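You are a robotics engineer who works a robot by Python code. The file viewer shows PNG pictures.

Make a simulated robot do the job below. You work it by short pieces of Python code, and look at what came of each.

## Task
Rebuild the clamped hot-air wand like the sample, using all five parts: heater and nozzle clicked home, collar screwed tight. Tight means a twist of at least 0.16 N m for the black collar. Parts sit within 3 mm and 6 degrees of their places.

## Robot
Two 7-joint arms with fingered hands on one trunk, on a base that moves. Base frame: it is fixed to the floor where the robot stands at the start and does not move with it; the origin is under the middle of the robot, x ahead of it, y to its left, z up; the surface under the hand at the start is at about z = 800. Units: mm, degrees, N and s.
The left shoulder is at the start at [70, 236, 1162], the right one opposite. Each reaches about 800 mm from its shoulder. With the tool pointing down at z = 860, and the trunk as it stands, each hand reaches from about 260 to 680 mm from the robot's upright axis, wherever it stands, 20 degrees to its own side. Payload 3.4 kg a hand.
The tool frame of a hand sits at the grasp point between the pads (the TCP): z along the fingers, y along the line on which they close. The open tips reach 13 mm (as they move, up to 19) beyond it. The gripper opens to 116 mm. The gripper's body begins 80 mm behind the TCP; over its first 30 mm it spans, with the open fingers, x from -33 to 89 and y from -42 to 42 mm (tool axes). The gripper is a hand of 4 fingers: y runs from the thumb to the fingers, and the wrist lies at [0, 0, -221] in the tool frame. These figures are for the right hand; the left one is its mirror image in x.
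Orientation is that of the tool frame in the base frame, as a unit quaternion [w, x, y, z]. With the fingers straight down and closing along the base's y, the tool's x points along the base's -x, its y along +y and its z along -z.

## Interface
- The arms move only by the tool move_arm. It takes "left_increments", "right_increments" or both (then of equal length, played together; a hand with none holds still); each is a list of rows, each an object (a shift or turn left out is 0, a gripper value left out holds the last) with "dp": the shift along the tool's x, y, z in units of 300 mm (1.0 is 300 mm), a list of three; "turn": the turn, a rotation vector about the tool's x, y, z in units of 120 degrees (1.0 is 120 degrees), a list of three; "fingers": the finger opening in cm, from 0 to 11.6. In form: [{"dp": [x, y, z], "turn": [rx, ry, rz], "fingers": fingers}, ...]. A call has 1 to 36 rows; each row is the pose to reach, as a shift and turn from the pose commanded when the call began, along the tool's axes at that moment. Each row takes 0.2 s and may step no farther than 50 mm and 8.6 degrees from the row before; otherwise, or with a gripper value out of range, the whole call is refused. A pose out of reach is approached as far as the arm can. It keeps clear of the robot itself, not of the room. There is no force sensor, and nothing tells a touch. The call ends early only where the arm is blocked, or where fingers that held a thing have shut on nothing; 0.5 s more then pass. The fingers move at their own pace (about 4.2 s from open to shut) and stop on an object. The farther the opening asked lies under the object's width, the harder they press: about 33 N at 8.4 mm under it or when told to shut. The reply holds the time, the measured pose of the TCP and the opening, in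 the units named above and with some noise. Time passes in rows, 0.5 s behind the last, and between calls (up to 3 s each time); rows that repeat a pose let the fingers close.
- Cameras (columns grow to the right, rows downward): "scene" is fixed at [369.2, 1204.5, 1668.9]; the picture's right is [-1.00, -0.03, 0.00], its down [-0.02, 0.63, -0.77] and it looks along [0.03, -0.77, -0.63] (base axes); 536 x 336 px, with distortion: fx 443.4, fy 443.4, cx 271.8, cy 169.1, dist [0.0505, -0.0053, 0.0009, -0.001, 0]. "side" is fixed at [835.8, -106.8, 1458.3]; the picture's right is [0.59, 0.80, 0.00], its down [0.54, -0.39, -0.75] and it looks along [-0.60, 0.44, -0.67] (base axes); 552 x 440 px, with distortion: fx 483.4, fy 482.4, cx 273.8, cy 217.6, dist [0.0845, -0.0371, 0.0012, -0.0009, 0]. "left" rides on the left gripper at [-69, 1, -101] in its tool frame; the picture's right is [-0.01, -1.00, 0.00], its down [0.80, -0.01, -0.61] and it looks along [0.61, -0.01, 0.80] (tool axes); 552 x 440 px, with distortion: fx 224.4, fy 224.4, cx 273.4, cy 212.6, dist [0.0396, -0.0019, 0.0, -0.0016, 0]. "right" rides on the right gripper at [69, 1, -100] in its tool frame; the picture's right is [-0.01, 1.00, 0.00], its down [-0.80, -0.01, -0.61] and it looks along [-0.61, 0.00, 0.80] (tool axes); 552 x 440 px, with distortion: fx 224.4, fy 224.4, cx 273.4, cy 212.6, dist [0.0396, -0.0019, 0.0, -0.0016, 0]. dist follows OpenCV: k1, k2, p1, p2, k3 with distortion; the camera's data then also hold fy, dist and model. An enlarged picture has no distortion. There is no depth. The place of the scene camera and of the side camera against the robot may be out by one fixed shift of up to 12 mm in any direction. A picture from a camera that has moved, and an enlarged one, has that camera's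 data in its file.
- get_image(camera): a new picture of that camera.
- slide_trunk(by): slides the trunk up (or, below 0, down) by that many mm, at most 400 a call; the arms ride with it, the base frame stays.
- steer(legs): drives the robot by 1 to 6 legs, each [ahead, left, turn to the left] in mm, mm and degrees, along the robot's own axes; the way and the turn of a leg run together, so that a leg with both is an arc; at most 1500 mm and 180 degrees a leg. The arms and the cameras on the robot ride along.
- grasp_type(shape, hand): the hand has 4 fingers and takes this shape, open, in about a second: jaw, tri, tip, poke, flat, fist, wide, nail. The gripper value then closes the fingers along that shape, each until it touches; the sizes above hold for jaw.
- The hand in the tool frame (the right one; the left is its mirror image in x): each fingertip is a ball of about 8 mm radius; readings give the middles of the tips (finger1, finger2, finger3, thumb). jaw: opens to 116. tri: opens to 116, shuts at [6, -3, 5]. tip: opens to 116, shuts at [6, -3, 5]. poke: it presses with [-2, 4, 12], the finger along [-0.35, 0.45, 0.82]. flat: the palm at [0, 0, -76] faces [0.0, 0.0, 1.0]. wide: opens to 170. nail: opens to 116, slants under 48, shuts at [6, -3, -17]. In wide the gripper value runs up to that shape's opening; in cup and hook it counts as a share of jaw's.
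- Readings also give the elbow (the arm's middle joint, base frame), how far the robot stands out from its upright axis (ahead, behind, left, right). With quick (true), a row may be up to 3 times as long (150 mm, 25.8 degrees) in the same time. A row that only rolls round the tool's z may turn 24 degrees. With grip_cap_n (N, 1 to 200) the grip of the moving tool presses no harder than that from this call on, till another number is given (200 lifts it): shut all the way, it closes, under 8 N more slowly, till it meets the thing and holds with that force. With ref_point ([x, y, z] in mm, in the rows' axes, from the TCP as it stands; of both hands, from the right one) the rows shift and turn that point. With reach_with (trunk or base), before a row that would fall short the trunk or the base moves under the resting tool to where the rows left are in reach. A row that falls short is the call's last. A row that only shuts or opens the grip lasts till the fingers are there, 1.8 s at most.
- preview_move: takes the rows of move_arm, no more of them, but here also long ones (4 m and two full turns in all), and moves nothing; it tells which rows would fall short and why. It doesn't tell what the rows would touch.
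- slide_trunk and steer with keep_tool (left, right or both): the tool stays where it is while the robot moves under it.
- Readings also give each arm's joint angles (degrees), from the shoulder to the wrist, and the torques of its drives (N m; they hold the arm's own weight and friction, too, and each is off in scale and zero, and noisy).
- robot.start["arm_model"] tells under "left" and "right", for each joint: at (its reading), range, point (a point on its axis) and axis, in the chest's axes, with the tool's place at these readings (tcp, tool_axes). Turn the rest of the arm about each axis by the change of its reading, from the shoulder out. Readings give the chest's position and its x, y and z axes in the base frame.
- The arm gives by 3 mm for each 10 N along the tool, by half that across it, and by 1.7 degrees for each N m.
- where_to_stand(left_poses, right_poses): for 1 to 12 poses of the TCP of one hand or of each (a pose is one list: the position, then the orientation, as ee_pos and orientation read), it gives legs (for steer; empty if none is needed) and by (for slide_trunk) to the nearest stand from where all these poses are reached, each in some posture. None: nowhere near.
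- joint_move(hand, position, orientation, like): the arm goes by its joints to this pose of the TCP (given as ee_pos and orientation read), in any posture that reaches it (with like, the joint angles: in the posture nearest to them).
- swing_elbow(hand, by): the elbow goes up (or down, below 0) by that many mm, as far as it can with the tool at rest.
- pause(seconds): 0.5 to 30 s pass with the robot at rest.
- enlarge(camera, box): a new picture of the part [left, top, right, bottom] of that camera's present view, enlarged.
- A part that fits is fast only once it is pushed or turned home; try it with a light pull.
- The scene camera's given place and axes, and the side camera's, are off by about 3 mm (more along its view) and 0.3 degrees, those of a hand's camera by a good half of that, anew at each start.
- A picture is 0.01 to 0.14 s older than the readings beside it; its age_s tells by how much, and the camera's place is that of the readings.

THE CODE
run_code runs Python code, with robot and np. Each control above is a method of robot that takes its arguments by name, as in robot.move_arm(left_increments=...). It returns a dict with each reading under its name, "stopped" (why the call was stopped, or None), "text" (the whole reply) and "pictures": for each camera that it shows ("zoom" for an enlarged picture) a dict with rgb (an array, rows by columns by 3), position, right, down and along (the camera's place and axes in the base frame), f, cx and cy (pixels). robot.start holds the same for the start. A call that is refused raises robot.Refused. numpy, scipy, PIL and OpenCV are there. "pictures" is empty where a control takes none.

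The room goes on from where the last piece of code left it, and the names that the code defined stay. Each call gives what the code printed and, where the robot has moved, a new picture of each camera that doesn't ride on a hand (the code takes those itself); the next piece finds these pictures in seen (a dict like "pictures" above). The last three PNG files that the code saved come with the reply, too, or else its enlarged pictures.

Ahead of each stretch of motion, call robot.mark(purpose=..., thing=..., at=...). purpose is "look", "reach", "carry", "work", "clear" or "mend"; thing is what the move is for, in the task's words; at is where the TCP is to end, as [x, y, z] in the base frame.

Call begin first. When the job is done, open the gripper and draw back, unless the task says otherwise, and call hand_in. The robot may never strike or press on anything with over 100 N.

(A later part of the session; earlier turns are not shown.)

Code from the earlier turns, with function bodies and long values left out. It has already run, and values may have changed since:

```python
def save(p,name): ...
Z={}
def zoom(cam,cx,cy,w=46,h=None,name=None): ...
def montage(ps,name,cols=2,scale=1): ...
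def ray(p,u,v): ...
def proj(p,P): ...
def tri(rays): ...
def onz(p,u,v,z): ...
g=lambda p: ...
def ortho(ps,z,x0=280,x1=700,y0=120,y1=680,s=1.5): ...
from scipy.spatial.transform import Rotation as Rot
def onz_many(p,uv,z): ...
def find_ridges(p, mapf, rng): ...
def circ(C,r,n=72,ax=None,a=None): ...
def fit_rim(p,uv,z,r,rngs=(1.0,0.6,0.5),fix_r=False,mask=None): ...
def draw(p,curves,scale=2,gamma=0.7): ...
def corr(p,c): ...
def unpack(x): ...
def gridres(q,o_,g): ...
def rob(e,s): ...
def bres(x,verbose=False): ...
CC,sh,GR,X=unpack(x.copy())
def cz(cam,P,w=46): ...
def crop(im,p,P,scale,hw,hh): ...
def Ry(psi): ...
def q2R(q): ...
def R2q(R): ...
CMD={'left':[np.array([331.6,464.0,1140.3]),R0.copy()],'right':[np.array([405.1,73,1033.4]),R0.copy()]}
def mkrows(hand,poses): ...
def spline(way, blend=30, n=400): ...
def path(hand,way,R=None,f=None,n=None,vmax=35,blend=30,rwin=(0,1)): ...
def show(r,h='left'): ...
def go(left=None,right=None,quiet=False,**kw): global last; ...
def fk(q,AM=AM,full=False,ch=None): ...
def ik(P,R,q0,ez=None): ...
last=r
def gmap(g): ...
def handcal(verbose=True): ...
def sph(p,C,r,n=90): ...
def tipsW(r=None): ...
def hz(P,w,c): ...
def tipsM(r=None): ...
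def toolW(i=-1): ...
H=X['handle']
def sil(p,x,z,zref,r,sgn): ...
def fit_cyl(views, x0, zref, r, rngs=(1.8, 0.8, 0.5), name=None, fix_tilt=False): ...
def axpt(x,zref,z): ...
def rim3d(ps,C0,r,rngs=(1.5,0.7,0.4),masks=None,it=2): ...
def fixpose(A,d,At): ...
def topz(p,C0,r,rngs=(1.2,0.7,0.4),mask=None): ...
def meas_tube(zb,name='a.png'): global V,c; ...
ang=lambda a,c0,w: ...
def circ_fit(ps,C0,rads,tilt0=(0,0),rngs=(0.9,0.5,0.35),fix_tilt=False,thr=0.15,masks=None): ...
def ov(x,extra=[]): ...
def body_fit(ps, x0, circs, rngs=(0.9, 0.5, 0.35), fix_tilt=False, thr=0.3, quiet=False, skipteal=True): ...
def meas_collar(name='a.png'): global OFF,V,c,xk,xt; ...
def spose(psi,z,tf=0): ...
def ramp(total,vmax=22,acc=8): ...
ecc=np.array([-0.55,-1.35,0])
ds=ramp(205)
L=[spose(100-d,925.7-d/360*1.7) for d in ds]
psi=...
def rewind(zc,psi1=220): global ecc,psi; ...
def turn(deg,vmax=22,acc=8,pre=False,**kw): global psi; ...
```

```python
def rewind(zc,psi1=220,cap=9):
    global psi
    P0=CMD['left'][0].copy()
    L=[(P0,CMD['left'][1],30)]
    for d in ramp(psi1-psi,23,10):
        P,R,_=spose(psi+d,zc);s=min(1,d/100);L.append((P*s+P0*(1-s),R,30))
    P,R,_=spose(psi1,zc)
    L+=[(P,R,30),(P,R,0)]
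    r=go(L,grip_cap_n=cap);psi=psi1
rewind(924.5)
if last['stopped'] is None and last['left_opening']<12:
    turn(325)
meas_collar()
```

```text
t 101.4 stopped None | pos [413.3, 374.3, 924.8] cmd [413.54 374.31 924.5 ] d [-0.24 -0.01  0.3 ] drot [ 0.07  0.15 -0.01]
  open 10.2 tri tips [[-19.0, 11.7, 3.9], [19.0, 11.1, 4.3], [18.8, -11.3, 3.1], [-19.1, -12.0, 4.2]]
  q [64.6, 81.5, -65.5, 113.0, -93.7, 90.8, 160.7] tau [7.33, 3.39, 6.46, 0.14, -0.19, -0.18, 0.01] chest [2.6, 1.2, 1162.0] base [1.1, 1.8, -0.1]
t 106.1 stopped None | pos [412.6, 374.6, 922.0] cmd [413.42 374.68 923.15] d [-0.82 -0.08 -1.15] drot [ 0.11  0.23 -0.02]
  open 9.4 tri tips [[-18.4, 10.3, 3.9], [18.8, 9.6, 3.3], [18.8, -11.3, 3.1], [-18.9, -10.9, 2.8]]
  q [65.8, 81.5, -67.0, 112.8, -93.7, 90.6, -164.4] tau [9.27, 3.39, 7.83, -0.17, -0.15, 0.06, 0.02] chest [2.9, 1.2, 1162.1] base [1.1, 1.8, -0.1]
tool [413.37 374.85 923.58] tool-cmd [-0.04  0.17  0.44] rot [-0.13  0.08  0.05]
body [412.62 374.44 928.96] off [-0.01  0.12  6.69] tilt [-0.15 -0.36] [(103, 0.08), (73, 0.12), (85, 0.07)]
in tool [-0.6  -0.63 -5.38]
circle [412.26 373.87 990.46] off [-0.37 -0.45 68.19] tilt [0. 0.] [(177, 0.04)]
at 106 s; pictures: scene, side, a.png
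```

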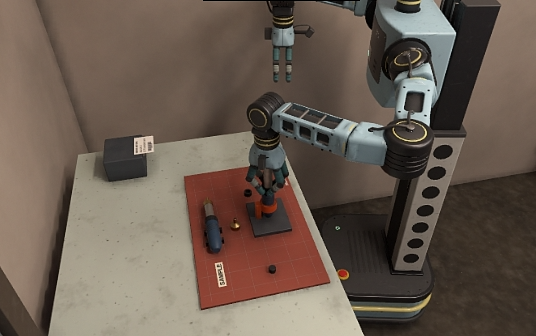

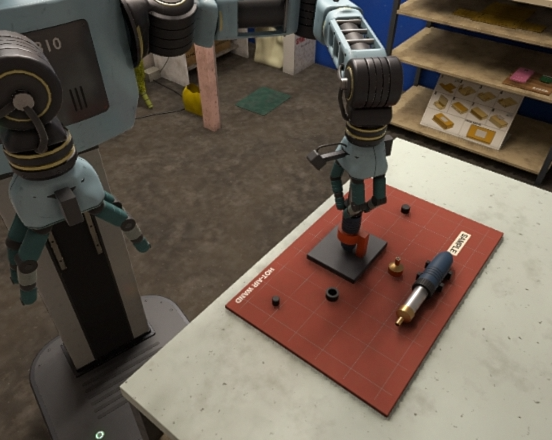

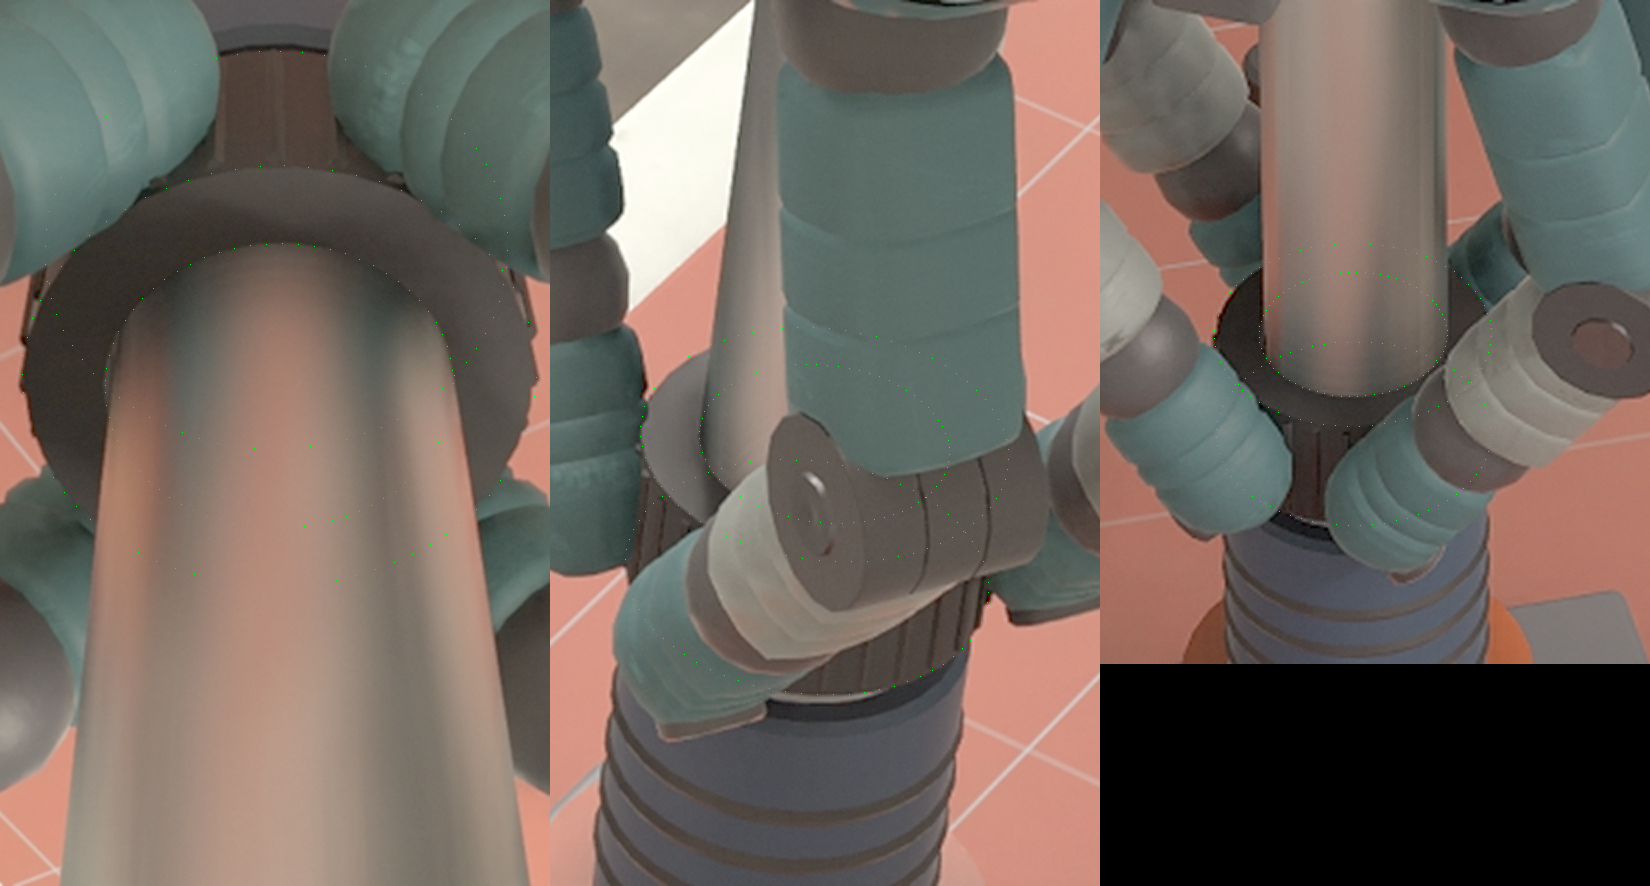

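```python
rewind(922.8)
def rib():
    P,R=toolW();p=zoom('left',276,178,w=45);return (255*(p['rgb']/255.)**0.5).astype(np.uint8)
ribs=[rib()]
if last['stopped'] is None and last['left_opening']<12:
    r=turn(90);ribs.append(rib())
    while abs(r['left_joint torques'][6])<0.1 and psi>-80 and r['stopped'] is None:
        r=turn(25,vmax=12,acc=8);print('psi',psi);ribs.append(rib())
meas_collar()
montage([ribs[0]]+ribs[-2:],'b.png',3)
```

```text
t 112.7 stopped None | pos [413.3, 375.2, 923.7] cmd [413.54 374.31 922.8 ] d [-0.24  0.89  0.9 ] drot [ 0.03  0.25 -0.12]
  open 13.4 tri tips [[-19.1, 12.4, 4.4], [19.1, 11.1, 4.0], [18.7, -11.9, 4.2], [-18.0, -13.8, 3.7]]
  q [64.8, 81.5, -65.7, 112.8, -93.6, 90.8, 160.3] tau [7.49, 3.69, 6.24, 0.13, 0.02, 0.0, -0.02] chest [2.7, 1.1, 1162.0] base [1.1, 1.8, -0.1]
tool [413.55 374.95 924.65] tool-cmd [0.01 0.64 1.85] rot [-0.28  0.17 -0.14]
body [412.63 374.48 928.74] off [-0.    0.15  6.47] tilt [1.11 0.63] [(106, 0.06), (119, 0.12), (70, 0.17)]
in tool [-1.04 -0.22 -4.08]
circle [412.07 374.15 990.45] off [-0.55 -0.17 68.17] tilt [0. 0.] [(177, 0.04)]
at 113 s; pictures: scene, side, a.png, b.png
```

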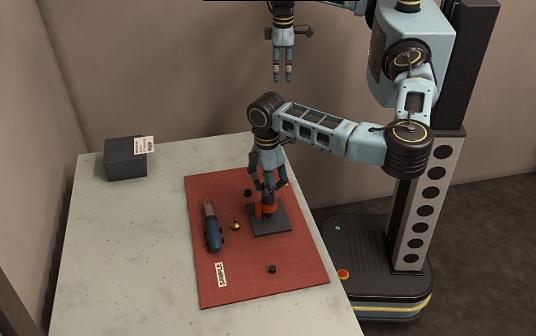

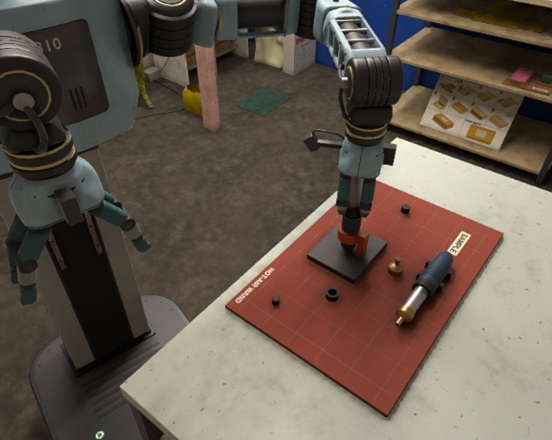

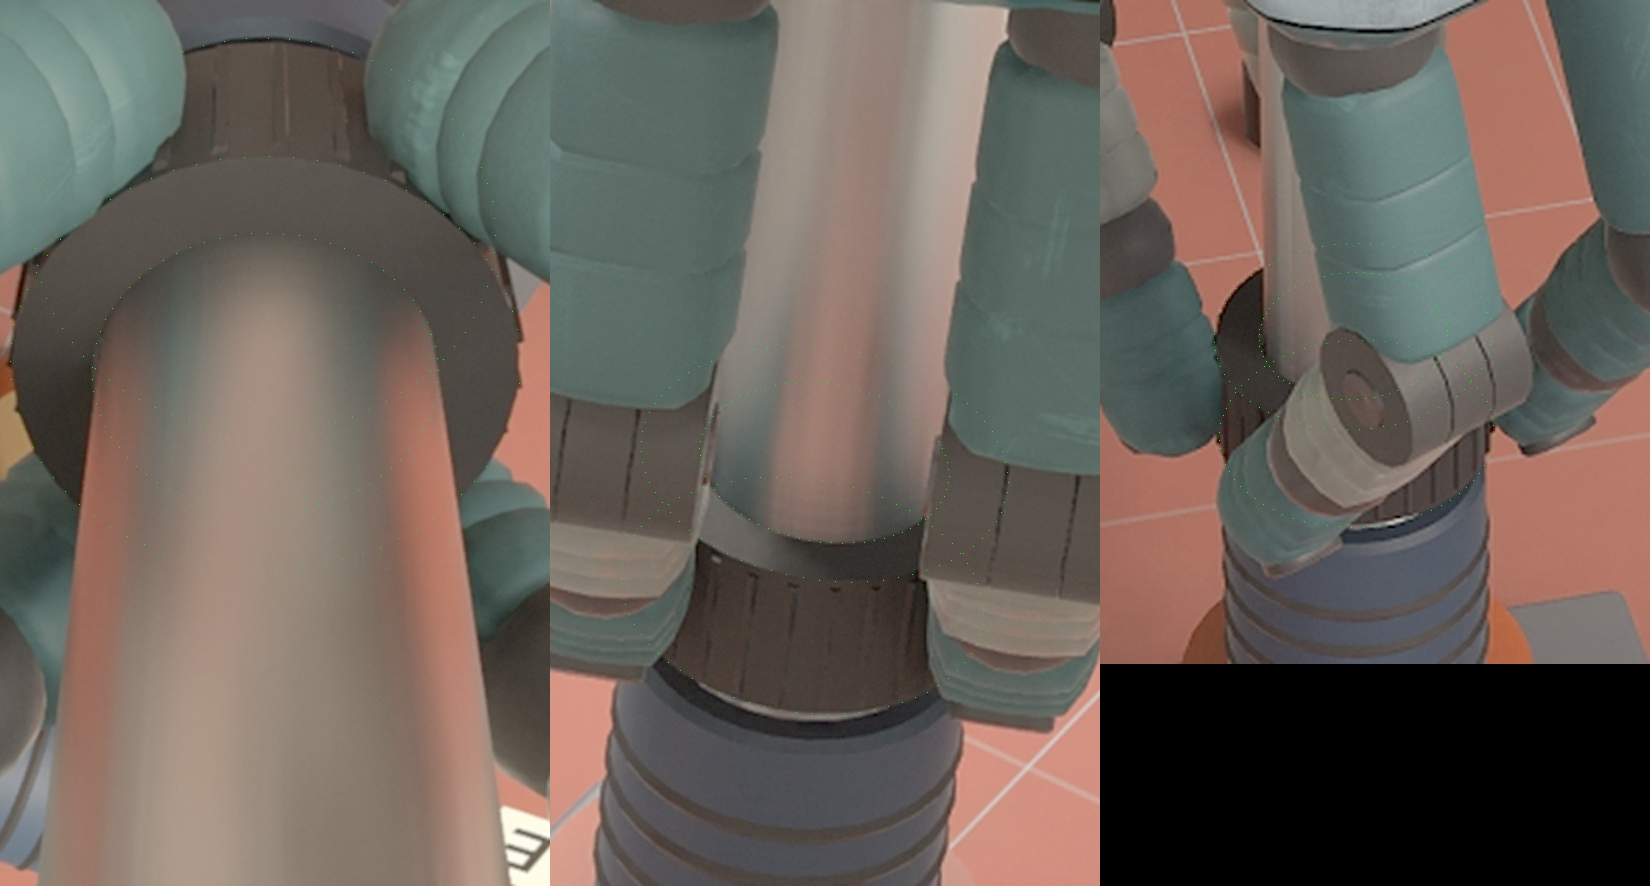

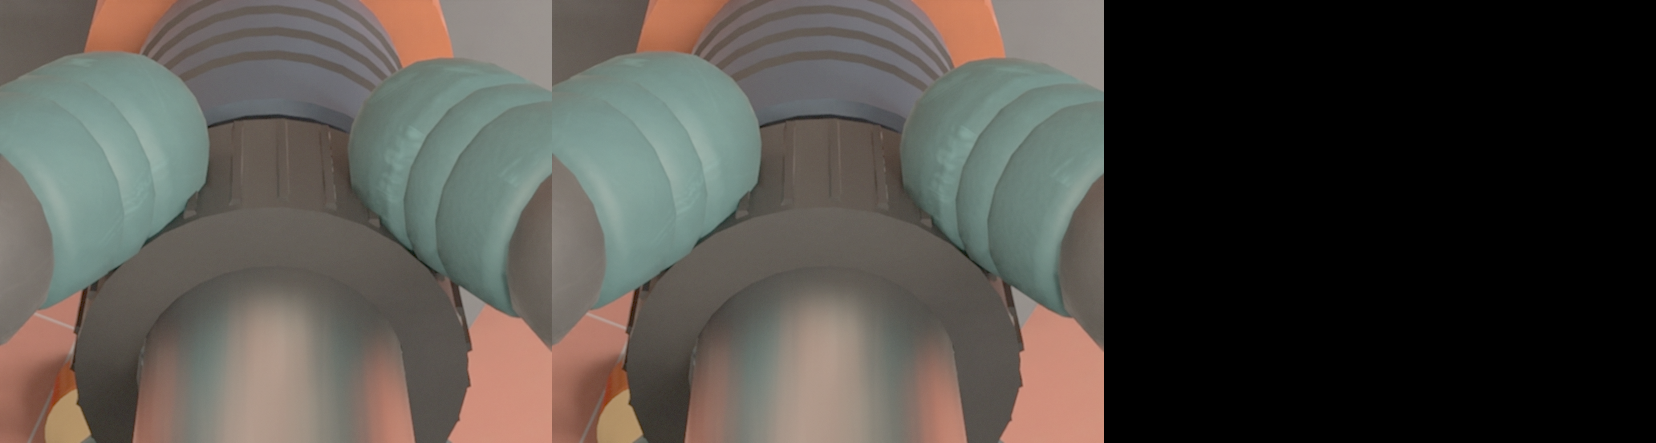

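```python
r=turn(90);ribs.append(rib())
while abs(r['left_joint torques'][6])<0.1 and psi>-80 and r['stopped'] is None:
    r=turn(25,vmax=12,acc=8);print('psi',psi);ribs.append(rib())
meas_collar()
montage(ribs[-6:],'b.png',3)
```

```text
t 114.6 stopped None | pos [412.2, 373.3, 922.2] cmd [412.91 373.66 922.42] d [-0.71 -0.36 -0.22] drot [-0.21  0.1  -0.05]
  open 12.3 tri tips [[-19.1, 12.4, 4.4], [18.7, 7.7, 3.0], [19.2, -9.2, 3.6], [-19.7, -12.5, 3.5]]
  q [62.5, 81.5, -63.5, 113.1, -93.8, 90.9, 70.7] tau [6.85, 5.11, 5.69, -0.32, -0.45, 0.88, -0.1] chest [3.8, 0.5, 1161.7] base [1.1, 1.8, -0.1]
tool [412.91 372.42 923.66] tool-cmd [-0.   -1.24  1.24] rot [-0.15  0.41  0.07]
body [412.6  374.34 928.53] off [-0.03  0.02  6.25] tilt [ 0.4  -0.21] [(100, 0.08), (77, 0.04), (60, 0.08)]
in tool [-1.68 -0.96 -4.87]
circle [411.96 374.31 990.24] off [-0.67 -0.01 67.96] tilt [-0. -0.] [(179, 0.02)]
at 115 s; pictures: scene, side, a.png, b.png
```

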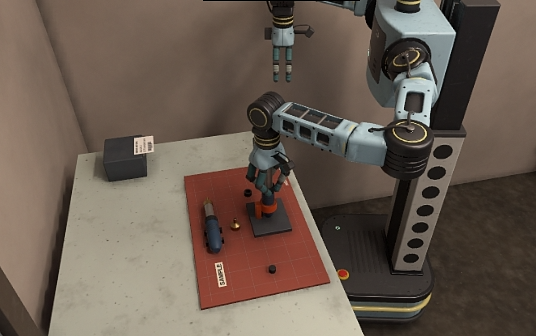

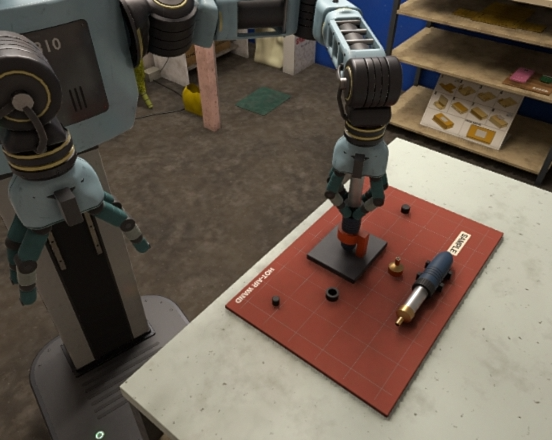

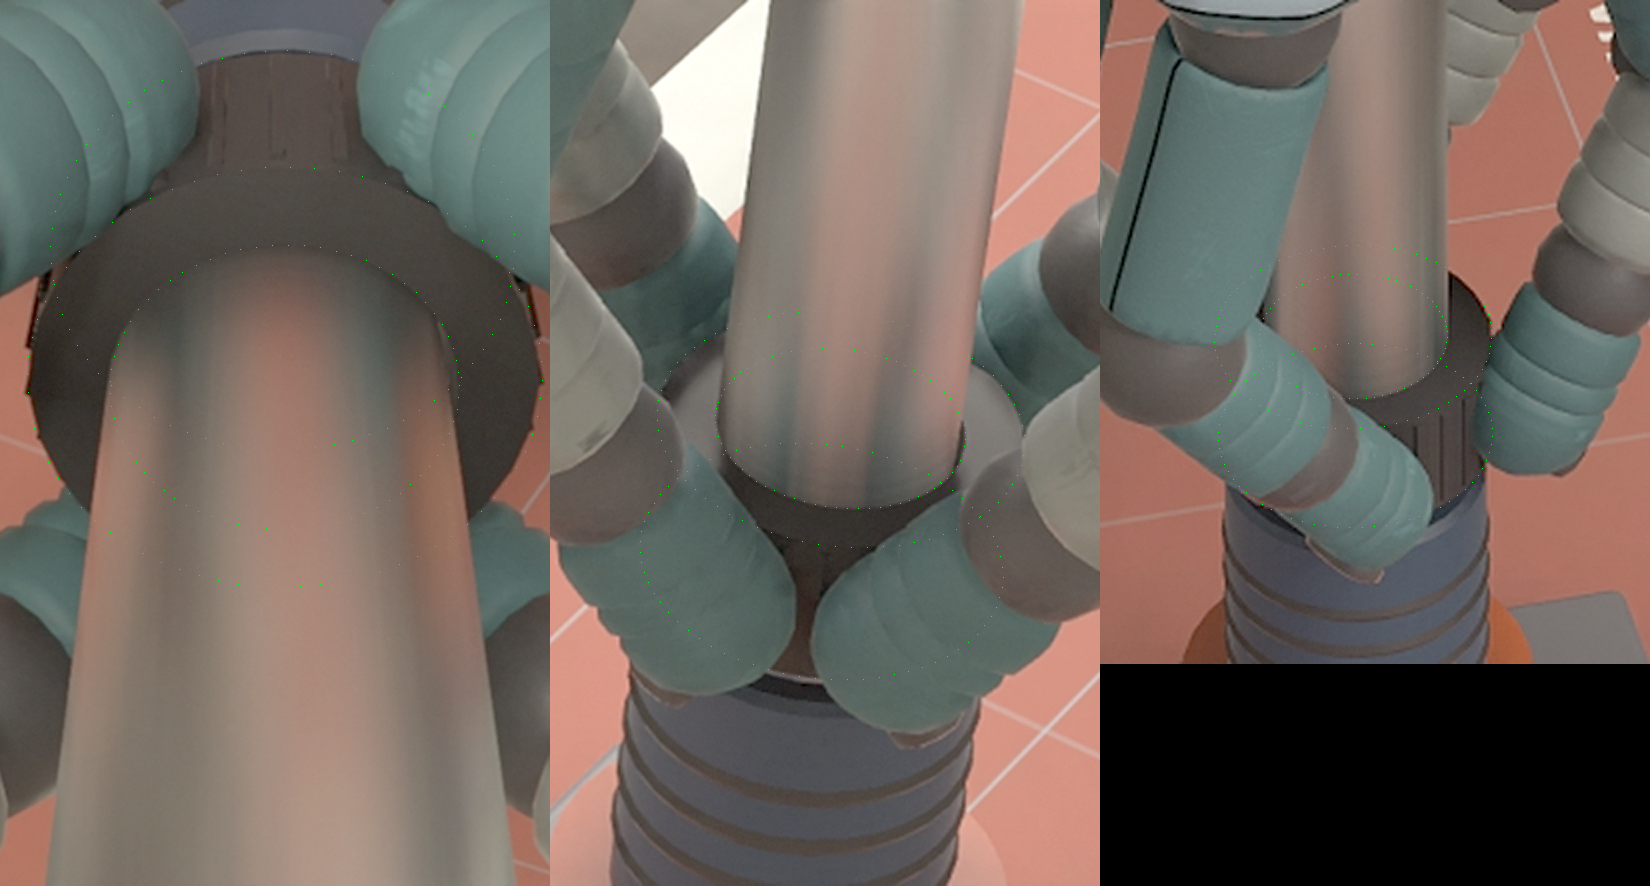

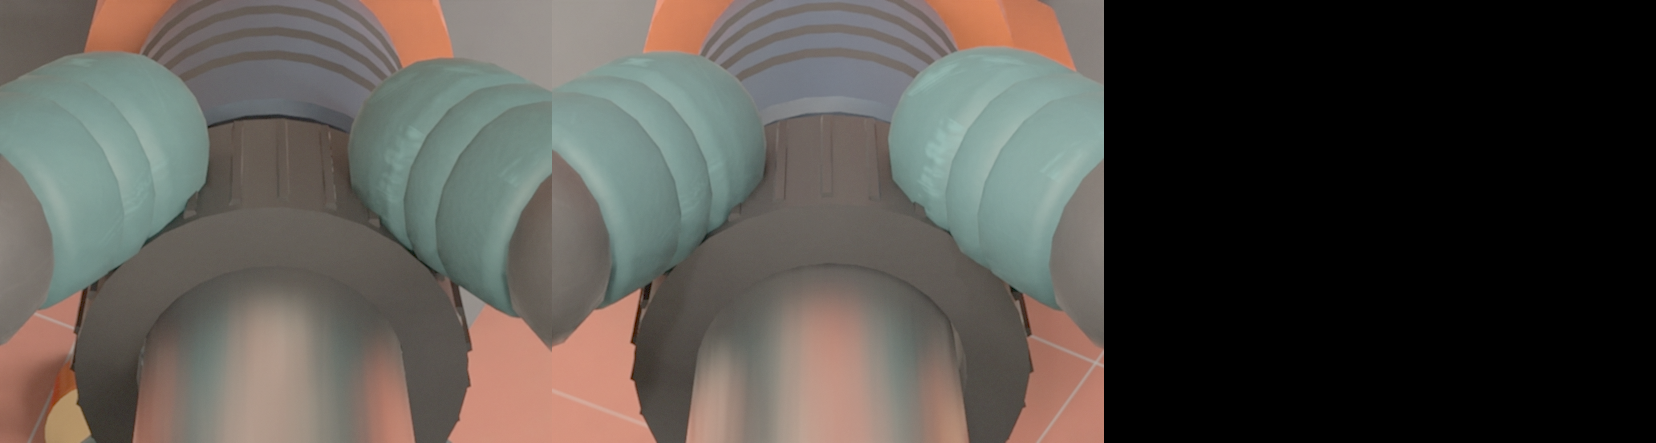

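```python
ecc=np.array([-0.9,-0.6,0])
r=turn(15,vmax=5,acc=5,grip_cap_n=16);print('psi',psi);ribs.append(rib())
meas_collar()
montage(ribs[-3:],'a.png',3)
```

```text
t 116.0 stopped None | pos [411.8, 373.2, 922.0] cmd [412.74 373.23 922.36] d [-0.94 -0.03 -0.36] drot [-0.13  0.22  0.  ]
  open 10.1 tri tips [[-19.3, 11.9, 3.4], [18.9, 5.2, 3.0], [18.8, -7.8, 3.6], [-19.1, -10.9, 2.8]]
  q [62.2, 81.4, -63.1, 113.2, -93.9, 90.9, 55.8] tau [7.97, 5.34, 7.17, -0.21, -0.64, 0.13, -0.21] chest [3.4, 0.8, 1161.7] base [1.1, 1.8, -0.1]
psi 115
tool [412.56 372.52 923.69] tool-cmd [-0.18 -0.71  1.33] rot [-0.09  0.38  0.02]
body [412.67 374.6  928.42] off [0.05 0.28 6.14] tilt [-1.34 -1.02] [(90, 0.16), (64, 0.1), (78, 0.09)]
in tool [-1.84 -0.95 -4.73]
circle [412.1  374.68 990.45] off [-0.53  0.36 68.17] tilt [-0.  0.] [(177, 0.02)]
at 116 s; pictures: scene, side, a.png
```

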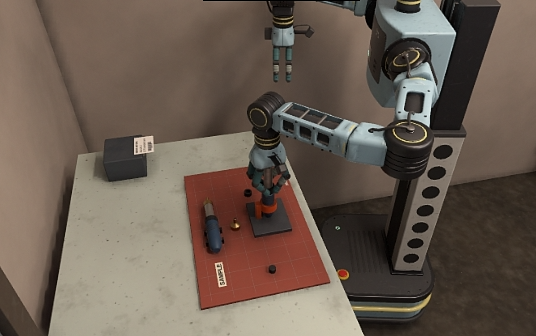

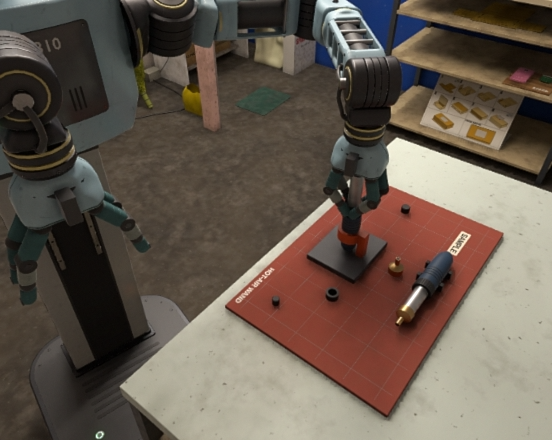

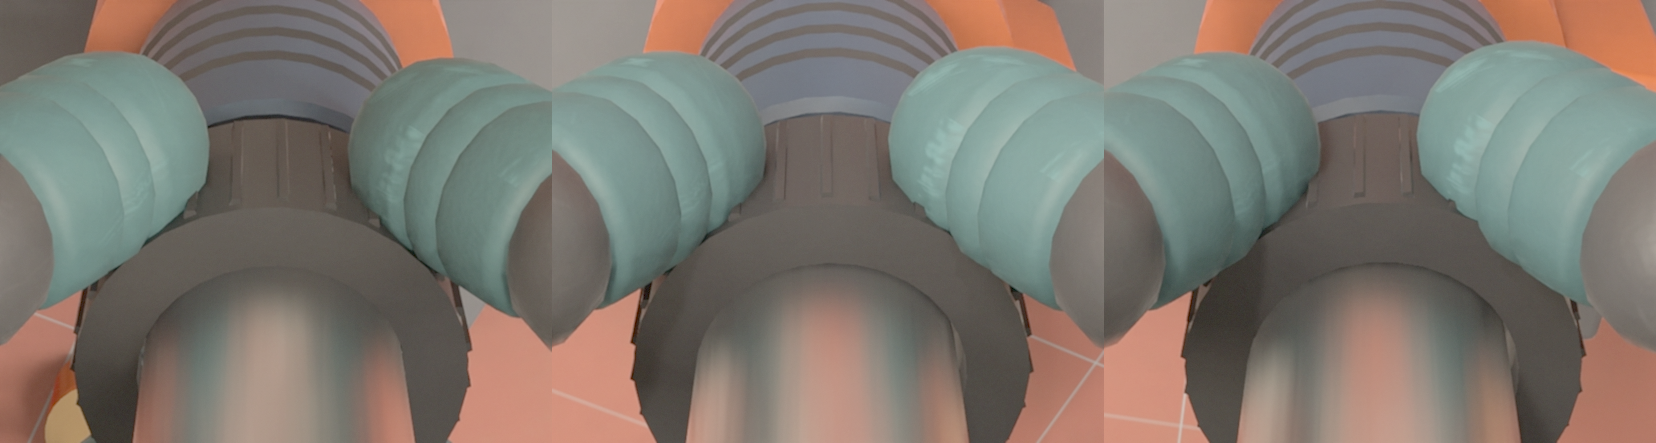

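```python
ecc=np.array([-1.1,-0.7,0])
r=turn(11,vmax=4,acc=4,grip_cap_n=20);print('psi',psi);ribs.append(rib())
meas_collar()
montage(ribs[-3:],'a.png',3)
```

```text
t 117.3 stopped None | pos [412.1, 371.4, 921.6] cmd [412.49 373.06 922.32] d [-0.39 -1.66 -0.72] drot [-0.34  0.12  0.54]
  open 10.2 tri tips [[-19.3, 11.9, 3.4], [18.9, 5.2, 3.0], [18.8, -7.4, 3.6], [-19.8, -9.9, 3.1]]
  q [68.8, 82.0, -70.3, 113.2, -93.0, 89.6, 45.1] tau [8.51, 3.95, 6.8, -0.45, -0.41, 0.64, -0.24] chest [4.1, 0.9, 1161.8] base [1.1, 1.8, -0.1]
psi 104
tool [412.74 372.75 923.12] tool-cmd [ 0.25 -0.31  0.8 ] rot [-0.3   0.36  0.53]
body [412.57 374.58 928.39] off [-0.06  0.26  6.11] tilt [ 0.02 -0.4 ] [(86, 0.1), (63, 0.12), (78, 0.08)]
in tool [-1.79 -0.26 -5.28]
circle [412.19 374.86 990.5 ] off [-0.44  0.54 68.22] tilt [-0.  0.] [(162, 0.02)]
at 117 s; pictures: scene, side, a.png
```

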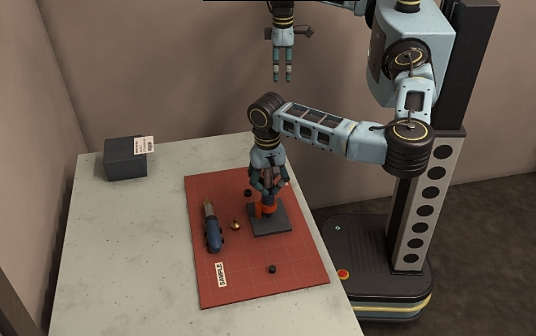

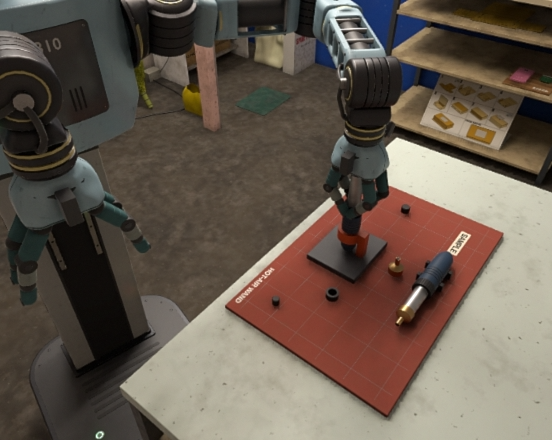

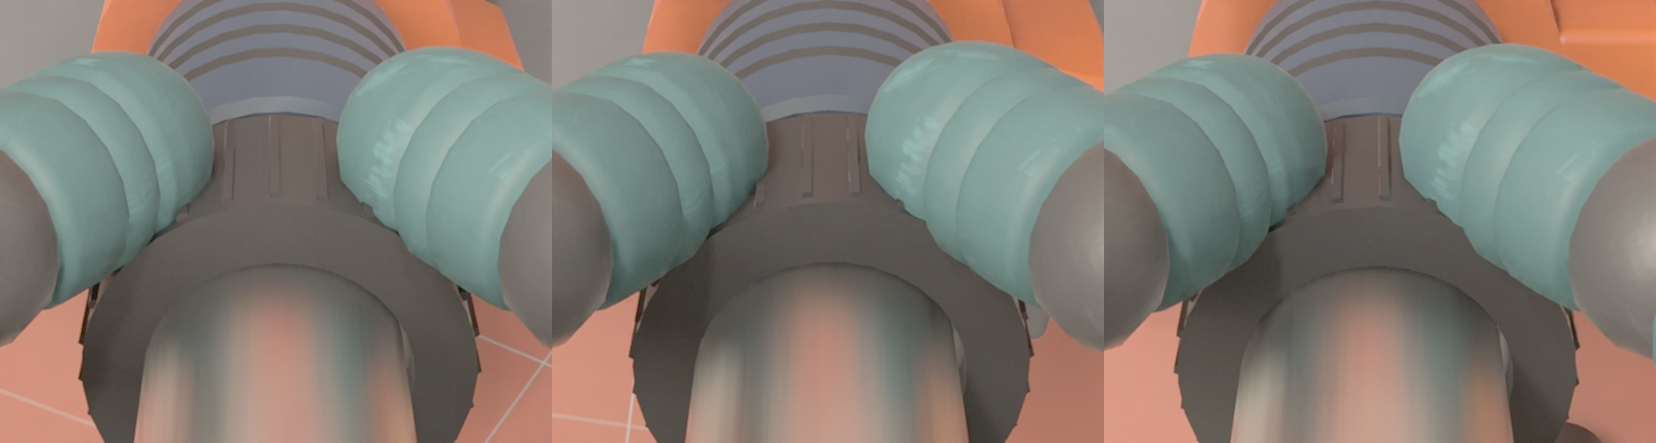

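```python
ecc=np.array([-1.2,-0.5,0])
r=turn(10,vmax=5,acc=5);print('psi',psi);ribs.append(rib())
meas_collar()
montage(ribs[-3:],'a.png',3)
```

```text
t 118.4 stopped None | pos [412.1, 371.2, 921.4] cmd [412.48 373.07 922.27] d [-0.38 -1.87 -0.88] drot [-0.08  0.08  0.13]
  open 9.1 tri tips [[-19.3, 11.9, 3.4], [18.5, 3.6, 1.7], [18.8, -7.4, 3.6], [-21.0, -9.4, 2.1]]
  q [68.5, 81.8, -70.1, 113.2, -93.3, 89.8, 35.1] tau [8.7, 3.6, 7.34, -0.58, -0.66, 0.25, -0.29] chest [3.4, 0.7, 1161.8] base [1.1, 1.8, -0.1]
psi 94
tool [412.69 372.42 922.92] tool-cmd [ 0.2  -0.65  0.65] rot [0.05 0.31 0.27]
body [412.55 374.52 928.33] off [-0.08  0.2   6.06] tilt [ 0.01 -0.29] [(79, 0.09), (56, 0.08), (78, 0.1)]
in tool [-2.11  0.01 -5.41]
circle [412.24 374.75 990.49] off [-0.39  0.43 68.21] tilt [-0.  0.] [(173, 0.02)]
at 118 s; pictures: scene, side, a.png
```

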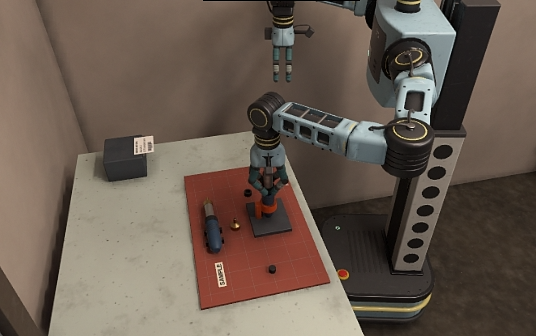

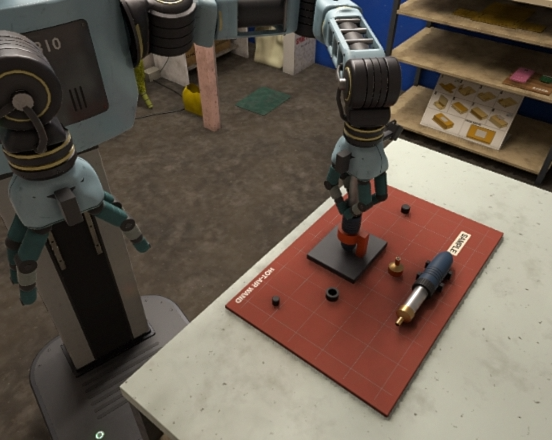

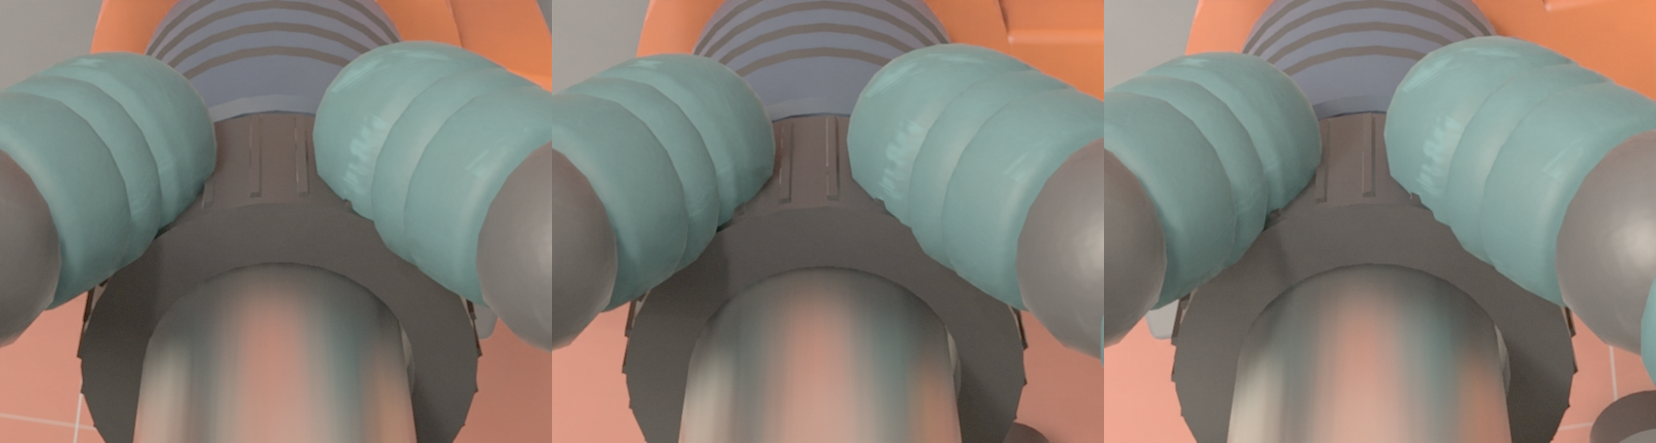

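```python
th=np.radians(GR[3]);E1=np.array([np.cos(th),np.sin(th),0]);E2=np.array([-np.sin(th),np.cos(th),0])
def matc(P):d=P-H;return np.array([d@E1,d@E2,P[2]])
a=corr(Z['sd_handle'],CC['side']);b=corr(Z['sc_handle'],CC['scene'])
for nm,u,v in [('post outer -y',(360,304),(191,166)),('post outer +y',(385,277),(195,184)),('plate +x+y',(498,331),(166,334))]:
    P,e=tri([ray(a,*u),ray(b,*v)]);print(nm,P,matc(P),e)
a2=corr(Z['sd_nozzle'],CC['side']);b2=corr(Z['sc_nozzle'],CC['scene'])
for nm,u,v in [('peg1',(1524-1104,710-443),(1248-1072,516-332)),('peg2',(1580-1104,635-443),(1260-1072,575-332))]:
    P,e=tri([ray(a2,*u),ray(b2,*v)]);print(nm,P,matc(P),e)
print('nozzle',matc(X['nozzle']))
def boxpts(x0,x1,y0,y1,z0,z1,s=1.5):
    g=np.array(np.meshgrid(np.linspace(x0,x1,int((x1-x0)/s)+2),np.linspace(y0,y1,int((y1-y0)/s)+2),np.linspace(z0,z1,int((z1-z0)/s)+2))).reshape(3,-1).T
    return np.array([H[0],H[1],0])+g[:,:1]*E1+g[:,1:2]*E2+g[:,2:]*[0,0,1]
# finger model check on the present pictures
P,R=toolW()
def fingers(ytips):
    out=[]
    for (sx,sy),yt in zip(((-1,1),(1,1),(1,-1),(-1,-1)),ytips):
        B=np.array([24,-80.]);Tp=np.array([abs(yt),4.]);l1,l2=54,50;d=np.linalg.norm(Tp-B);u=(Tp-B)/d
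        a_=(l1*l1-l2*l2+d*d)/(2*d);Kn=B+a_*u+np.sqrt(l1*l1-a_*a_)*np.array([u[1],-u[0]])
        for s in np.linspace(0,1,9):
            q=B+(Kn-B)*s;out.append([sx*18.6,sy*q[0],q[1],11.5]);q=Kn+(Tp-Kn)*s;out.append([sx*18.6,sy*q[0],q[1],12 if s==0 else 10-2*s])
    return np.array(out)
F=fingers([t[1] for t in last['left_fingertips']])
ims=[]
for cam,w in(('side',50),('scene',42)):
    p=cz(cam,P+[0,0,35],w);ims.append(draw(p,[sph(p,P+R@f[:3],f[3],60) for f in F[[0,1,17,18,19,35,36,37,53,54,55,71]]],1.5,0.6))
montage(ims,'a.png',2)
```

```text
post outer -y [446.34 377.06 871.63] [ 33.23  -6.29 871.63] [0.31, 0.31]
post outer +y [443.66 389.24 872.77] [ 33.88   6.17 872.77] [0.13, 0.13]
plate +x+y [452.52 436.26 830.09] [ 54.87  49.16 830.09] [1.88, 1.88]
peg1 [532.54 427.42 825.78] [129.69  19.45 825.78] [0.02, 0.02]
peg2 [523.25 461.24 826.24] [129.7   54.52 826.24] [0.06, 0.06]
nozzle [ 91.11  12.21 843.22]
at 118 s; pictures: a.png
```

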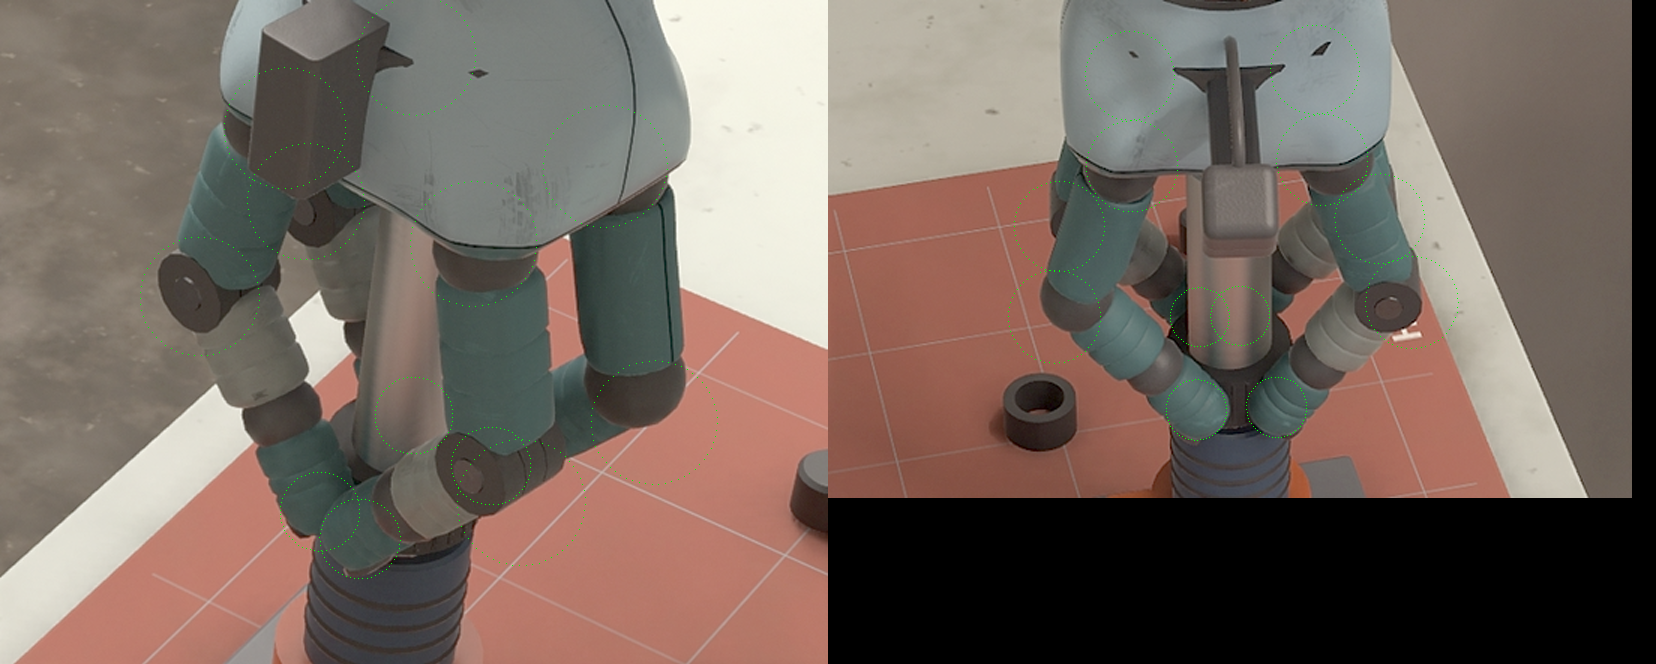

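```python
from scipy.spatial import cKDTree
def cylpts(C,r,z0,z1):return np.vstack([circ([C[0],C[1],z],r,60) for z in np.arange(z0,z1+0.1,2)])
samp=np.vstack([np.array([H[0],H[1],0])+(149+17*np.cos(t))*E1+y*E2+np.array([0,0,830+17*np.sin(t)]) for t in np.linspace(0,6.28,40) for y in np.arange(-100,110,2)])
OB={'post':boxpts(15,35,-8,8,820,874),'plate':boxpts(-51,51,-61,61,818,821,2),'wand':np.vstack([cylpts(H,17.5,820,930),cylpts(H,12,930,991),cylpts(H,25,848,874)]),'sample':np.vstack([samp,boxpts(126,133,14,25,810,827),boxpts(126,133,49,60,810,827)])}
TR={k:cKDTree(v) for k,v in OB.items()}
def tb(x0,x1,y0,y1,z0,z1,s=5):return np.array(np.meshgrid(np.linspace(x0,x1,int((x1-x0)/s)+2),np.linspace(y0,y1,int((y1-y0)/s)+2),np.linspace(z0,z1,int((z1-z0)/s)+2))).reshape(3,-1).T
body=np.vstack([tb(-35,35,-43,43,-200,-76),tb(33,52,-12,12,-125,-72),tb(-92,-33,-14,14,-135,-78)]);body=np.c_[body,np.zeros(len(body))]
def clear(P,R,yts=((18,)*4,(10,5,5,10))):
    S=np.vstack([body]+[fingers(y) for y in yts]);W=P+S[:,:3]@R.T
    return {k:round(float((t.query(W)[0]-S[:,3]).min()),1) for k,t in TR.items()}
N=X['nozzle'];pin=np.array([N[0],N[1],837.])
for ps_ in range(-15,200,15):
    R=Ry(ps_);print(ps_,clear(pin-R@[-19,0,4],R))
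```

```text
-15 {'post': -9.7, 'plate': 8.0, 'wand': -1.7, 'sample': 20.1}
0 {'post': 1.3, 'plate': 8.1, 'wand': 10.0, 'sample': 24.4}
15 {'post': 9.6, 'plate': 8.2, 'wand': 2.6, 'sample': 28.6}
30 {'post': 9.5, 'plate': 8.0, 'wand': 2.9, 'sample': 28.1}
45 {'post': 4.3, 'plate': 8.0, 'wand': 9.1, 'sample': 22.3}
60 {'post': -4.6, 'plate': 8.0, 'wand': -0.9, 'sample': 16.6}
75 {'post': -11.3, 'plate': 9.0, 'wand': -8.3, 'sample': 12.2}
90 {'post': -9.5, 'plate': 12.5, 'wand': -3.4, 'sample': 9.7}
105 {'post': -5.6, 'plate': 19.0, 'wand': 4.7, 'sample': 8.7}
120 {'post': -5.3, 'plate': 19.7, 'wand': 4.7, 'sample': 2.6}
135 {'post': 1.0, 'plate': 21.3, 'wand': 11.7, 'sample': -2.2}
150 {'post': 13.6, 'plate': 23.9, 'wand': 23.0, 'sample': -5.2}
165 {'post': 26.6, 'plate': 27.2, 'wand': 25.1, 'sample': -6.9}
180 {'post': 38.5, 'plate': 31.2, 'wand': 7.3, 'sample': -6.7}
195 {'post': 45.0, 'plate': 35.5, 'wand': 0.7, 'sample': -3.4}
at 118 s; pictures: none, as the robot has not moved
```

```python
Rn=Rot.from_rotvec(np.radians(8)*np.array([-np.sin(np.radians(20)),np.cos(np.radians(20)),0])).as_matrix()@Ry(20)
PIN=np.array([-18.9,0,4.0])
Pn=pin-Rn@PIN-[0,0,1.3];print(Pn,clear(Pn,Rn))
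P0=CMD['left'][0].copy();Rc=CMD['left'][1]
P1=np.array([412.7,373.9,922.6])
sv=CMD['left'];CMD['left']=[P1,Rc]
L=path('left',[(412.7,374.1,1024),Pn+[14,4,180],Pn+[0,0,50],Pn],R=Rn,f=None,n=24,blend=[17,45,25],rwin=(0.1,0.75));CMD['left']=sv
L=[(P,R,34 if i<8 else 20) for i,(P,R,_) in enumerate(L)]
for P,R,f in L:print(P,f,clear(P,R,((f/2+8,)*4,)))
t=robot.preview_move(left_increments=mkrows('left',L+[(Pn+[0,0,190],Rn,None),(Pn+[-85,-35,190],Rn,None),(Pn+[-85,-35,160],Rn,None)]))['text'];print(t)
```

```text
[480.19 404.02 842.29] {'post': 11.5, 'plate': 12.0, 'wand': 14.8, 'sample': 29.0}
[412.7  373.9  924.08] 34 {'post': 38.3, 'plate': 91.1, 'wand': 5.4, 'sample': 125.7}
[412.7  373.91 928.48] 34 {'post': 42.7, 'plate': 95.5, 'wand': 5.4, 'sample': 128.5}
[412.7  373.93 935.74] 34 {'post': 50.0, 'plate': 102.7, 'wand': 5.5, 'sample': 133.0}
[412.7  373.95 945.73] 34 {'post': 59.9, 'plate': 112.7, 'wand': 9.8, 'sample': 139.6}
[412.7  373.97 958.27] 34 {'post': 72.4, 'plate': 125.3, 'wand': 10.9, 'sample': 148.3}
[412.7  374.   973.16] 34 {'post': 86.9, 'plate': 139.9, 'wand': 10.9, 'sample': 158.4}
[412.7  374.03 990.14] 34 {'post': 103.5, 'plate': 156.5, 'wand': 10.9, 'sample': 170.8}
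[ 412.76  374.09 1008.92] 34 {'post': 121.9, 'plate': 174.9, 'wand': 15.6, 'sample': 185.4}
[ 423.54  378.61 1023.28] 20 {'post': 136.1, 'plate': 189.1, 'wand': 22.5, 'sample': 194.0}
[ 443.26  386.82 1023.36] 20 {'post': 137.8, 'plate': 189.0, 'wand': 23.2, 'sample': 183.6}
[ 463.64  395.32 1022.07] 20 {'post': 137.8, 'plate': 188.3, 'wand': 26.8, 'sample': 173.6}
[ 481.95  403.07 1012.32] 20 {'post': 129.2, 'plate': 180.3, 'wand': 35.8, 'sample': 158.2}
[489.63 406.55 991.88] 20 {'post': 110.9, 'plate': 161.3, 'wand': 40.9, 'sample': 136.3}
[488.53 406.4  969.81] 20 {'post': 90.0, 'plate': 139.4, 'wand': 42.1, 'sample': 115.7}
[486.25 405.75 948.56] 20 {'post': 70.2, 'plate': 118.3, 'wand': 40.0, 'sample': 97.2}
[484.08 405.13 928.44] 20 {'post': 50.5, 'plate': 98.2, 'wand': 29.6, 'sample': 80.9}
[482.13 404.57 909.77] 20 {'post': 33.1, 'plate': 79.5, 'wand': 22.3, 'sample': 66.4}
[480.89 404.22 892.84] 20 {'post': 19.5, 'plate': 62.5, 'wand': 21.0, 'sample': 54.4}
[480.31 404.05 877.97] 20 {'post': 12.9, 'plate': 47.6, 'wand': 20.4, 'sample': 45.2}
[480.19 404.02 865.42] 20 {'post': 12.6, 'plate': 35.1, 'wand': 20.3, 'sample': 38.7}
[480.19 404.02 855.43] 20 {'post': 12.6, 'plate': 25.1, 'wand': 15.3, 'sample': 34.9}
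[480.19 404.02 848.17] 20 {'post': 12.6, 'plate': 17.9, 'wand': 14.8, 'sample': 31.8}
[480.19 404.02 843.77] 20 {'post': 12.6, 'plate': 13.5, 'wand': 14.8, 'sample': 30.4}
[480.19 404.02 842.29] 20 {'post': 12.6, 'plate': 12.0, 'wand': 14.8, 'sample': 30.0}
every row is in reach
left fingertips at the last pose, as now bent (base frame): [[408.0, 387.0, 996.0], [376.0, 367.0, 1003.0], [379.0, 356.0, 1002.0], [417.0, 368.0, 997.0]]
at 118 s; pictures: scene, side
```

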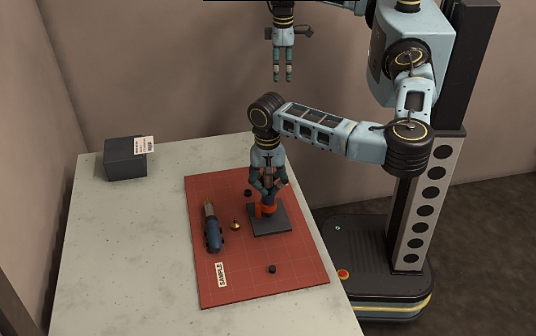

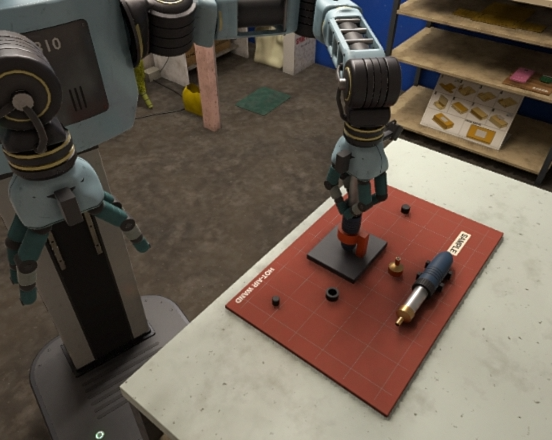

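```python
robot.mark(purpose='clear',thing='black collar',at=[412.7,374.1,1015])
r=go([(P0,Rc,34)]);ribs.append(rib())
if r['left_opening']>28:
    robot.mark(purpose='reach',thing='nozzle',at=Pn.tolist())
    L[-1]=(Pn+[0,0,1],Rn,20);L[-2]=(Pn+[0,0,2.3],Rn,20)
    r=go(L)
    c=handcal();P,R=toolW();pc=P+R@PIN;print('pinch',pc,N,'tool-cmd',P-CMD['left'][0])
    montage([draw(p,[circ(N,4)],1,0.65) for p in (hz(pc,60,c),cz('side',pc,30),cz('scene',pc,25))]+ribs[-2:],'a.png',3)
```

```text
t 120.2 stopped None | pos [412.2, 372.7, 923.0] cmd [412.48 373.07 922.27] d [-0.28 -0.37  0.73] drot [ 0.    0.   -0.27]
  open 34.4 tri tips [[-18.4, 24.8, 3.9], [19.5, 24.2, 4.8], [19.6, -24.6, 4.4], [-18.9, -25.8, 5.2]]
  q [68.5, 81.9, -70.0, 113.1, -93.3, 90.0, 34.6] tau [6.73, 2.41, 5.66, -0.17, -0.15, -0.13, 0.05] chest [2.1, 1.4, 1162.1] base [1.1, 1.8, -0.1]
t 125.3 stopped None | pos [478.7, 403.8, 845.3] cmd [480.19 404.02 843.29] d [-1.49 -0.22  2.01] drot [-0.03  0.14 -0.26]
  open 19.8 tri tips [[-19.3, 17.4, 3.2], [19.1, 17.0, 5.1], [18.8, -17.6, 5.4], [-18.6, -18.1, 5.0]]
  q [62.7, 62.5, -69.2, 79.6, -96.8, 90.6, -55.0] tau [9.83, 4.23, 5.66, 0.92, -0.02, -0.06, 0.05] chest [2.6, 1.4, 1162.1] base [1.1, 1.8, -0.1]
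handcal [-1.13 -0.33 -0.99 -0.05  0.1   0.03] 199 0.029 cam in read tool [-69.16   1.21 -99.2 ] in cmd tool [ -67.67    1.1  -100.82]
pinch [496.35 410.05 838.5 ] [497.25 410.23 843.22] tool-cmd [-0.91 -0.15  1.8 ]
at 125 s; pictures: scene, side, a.png
```

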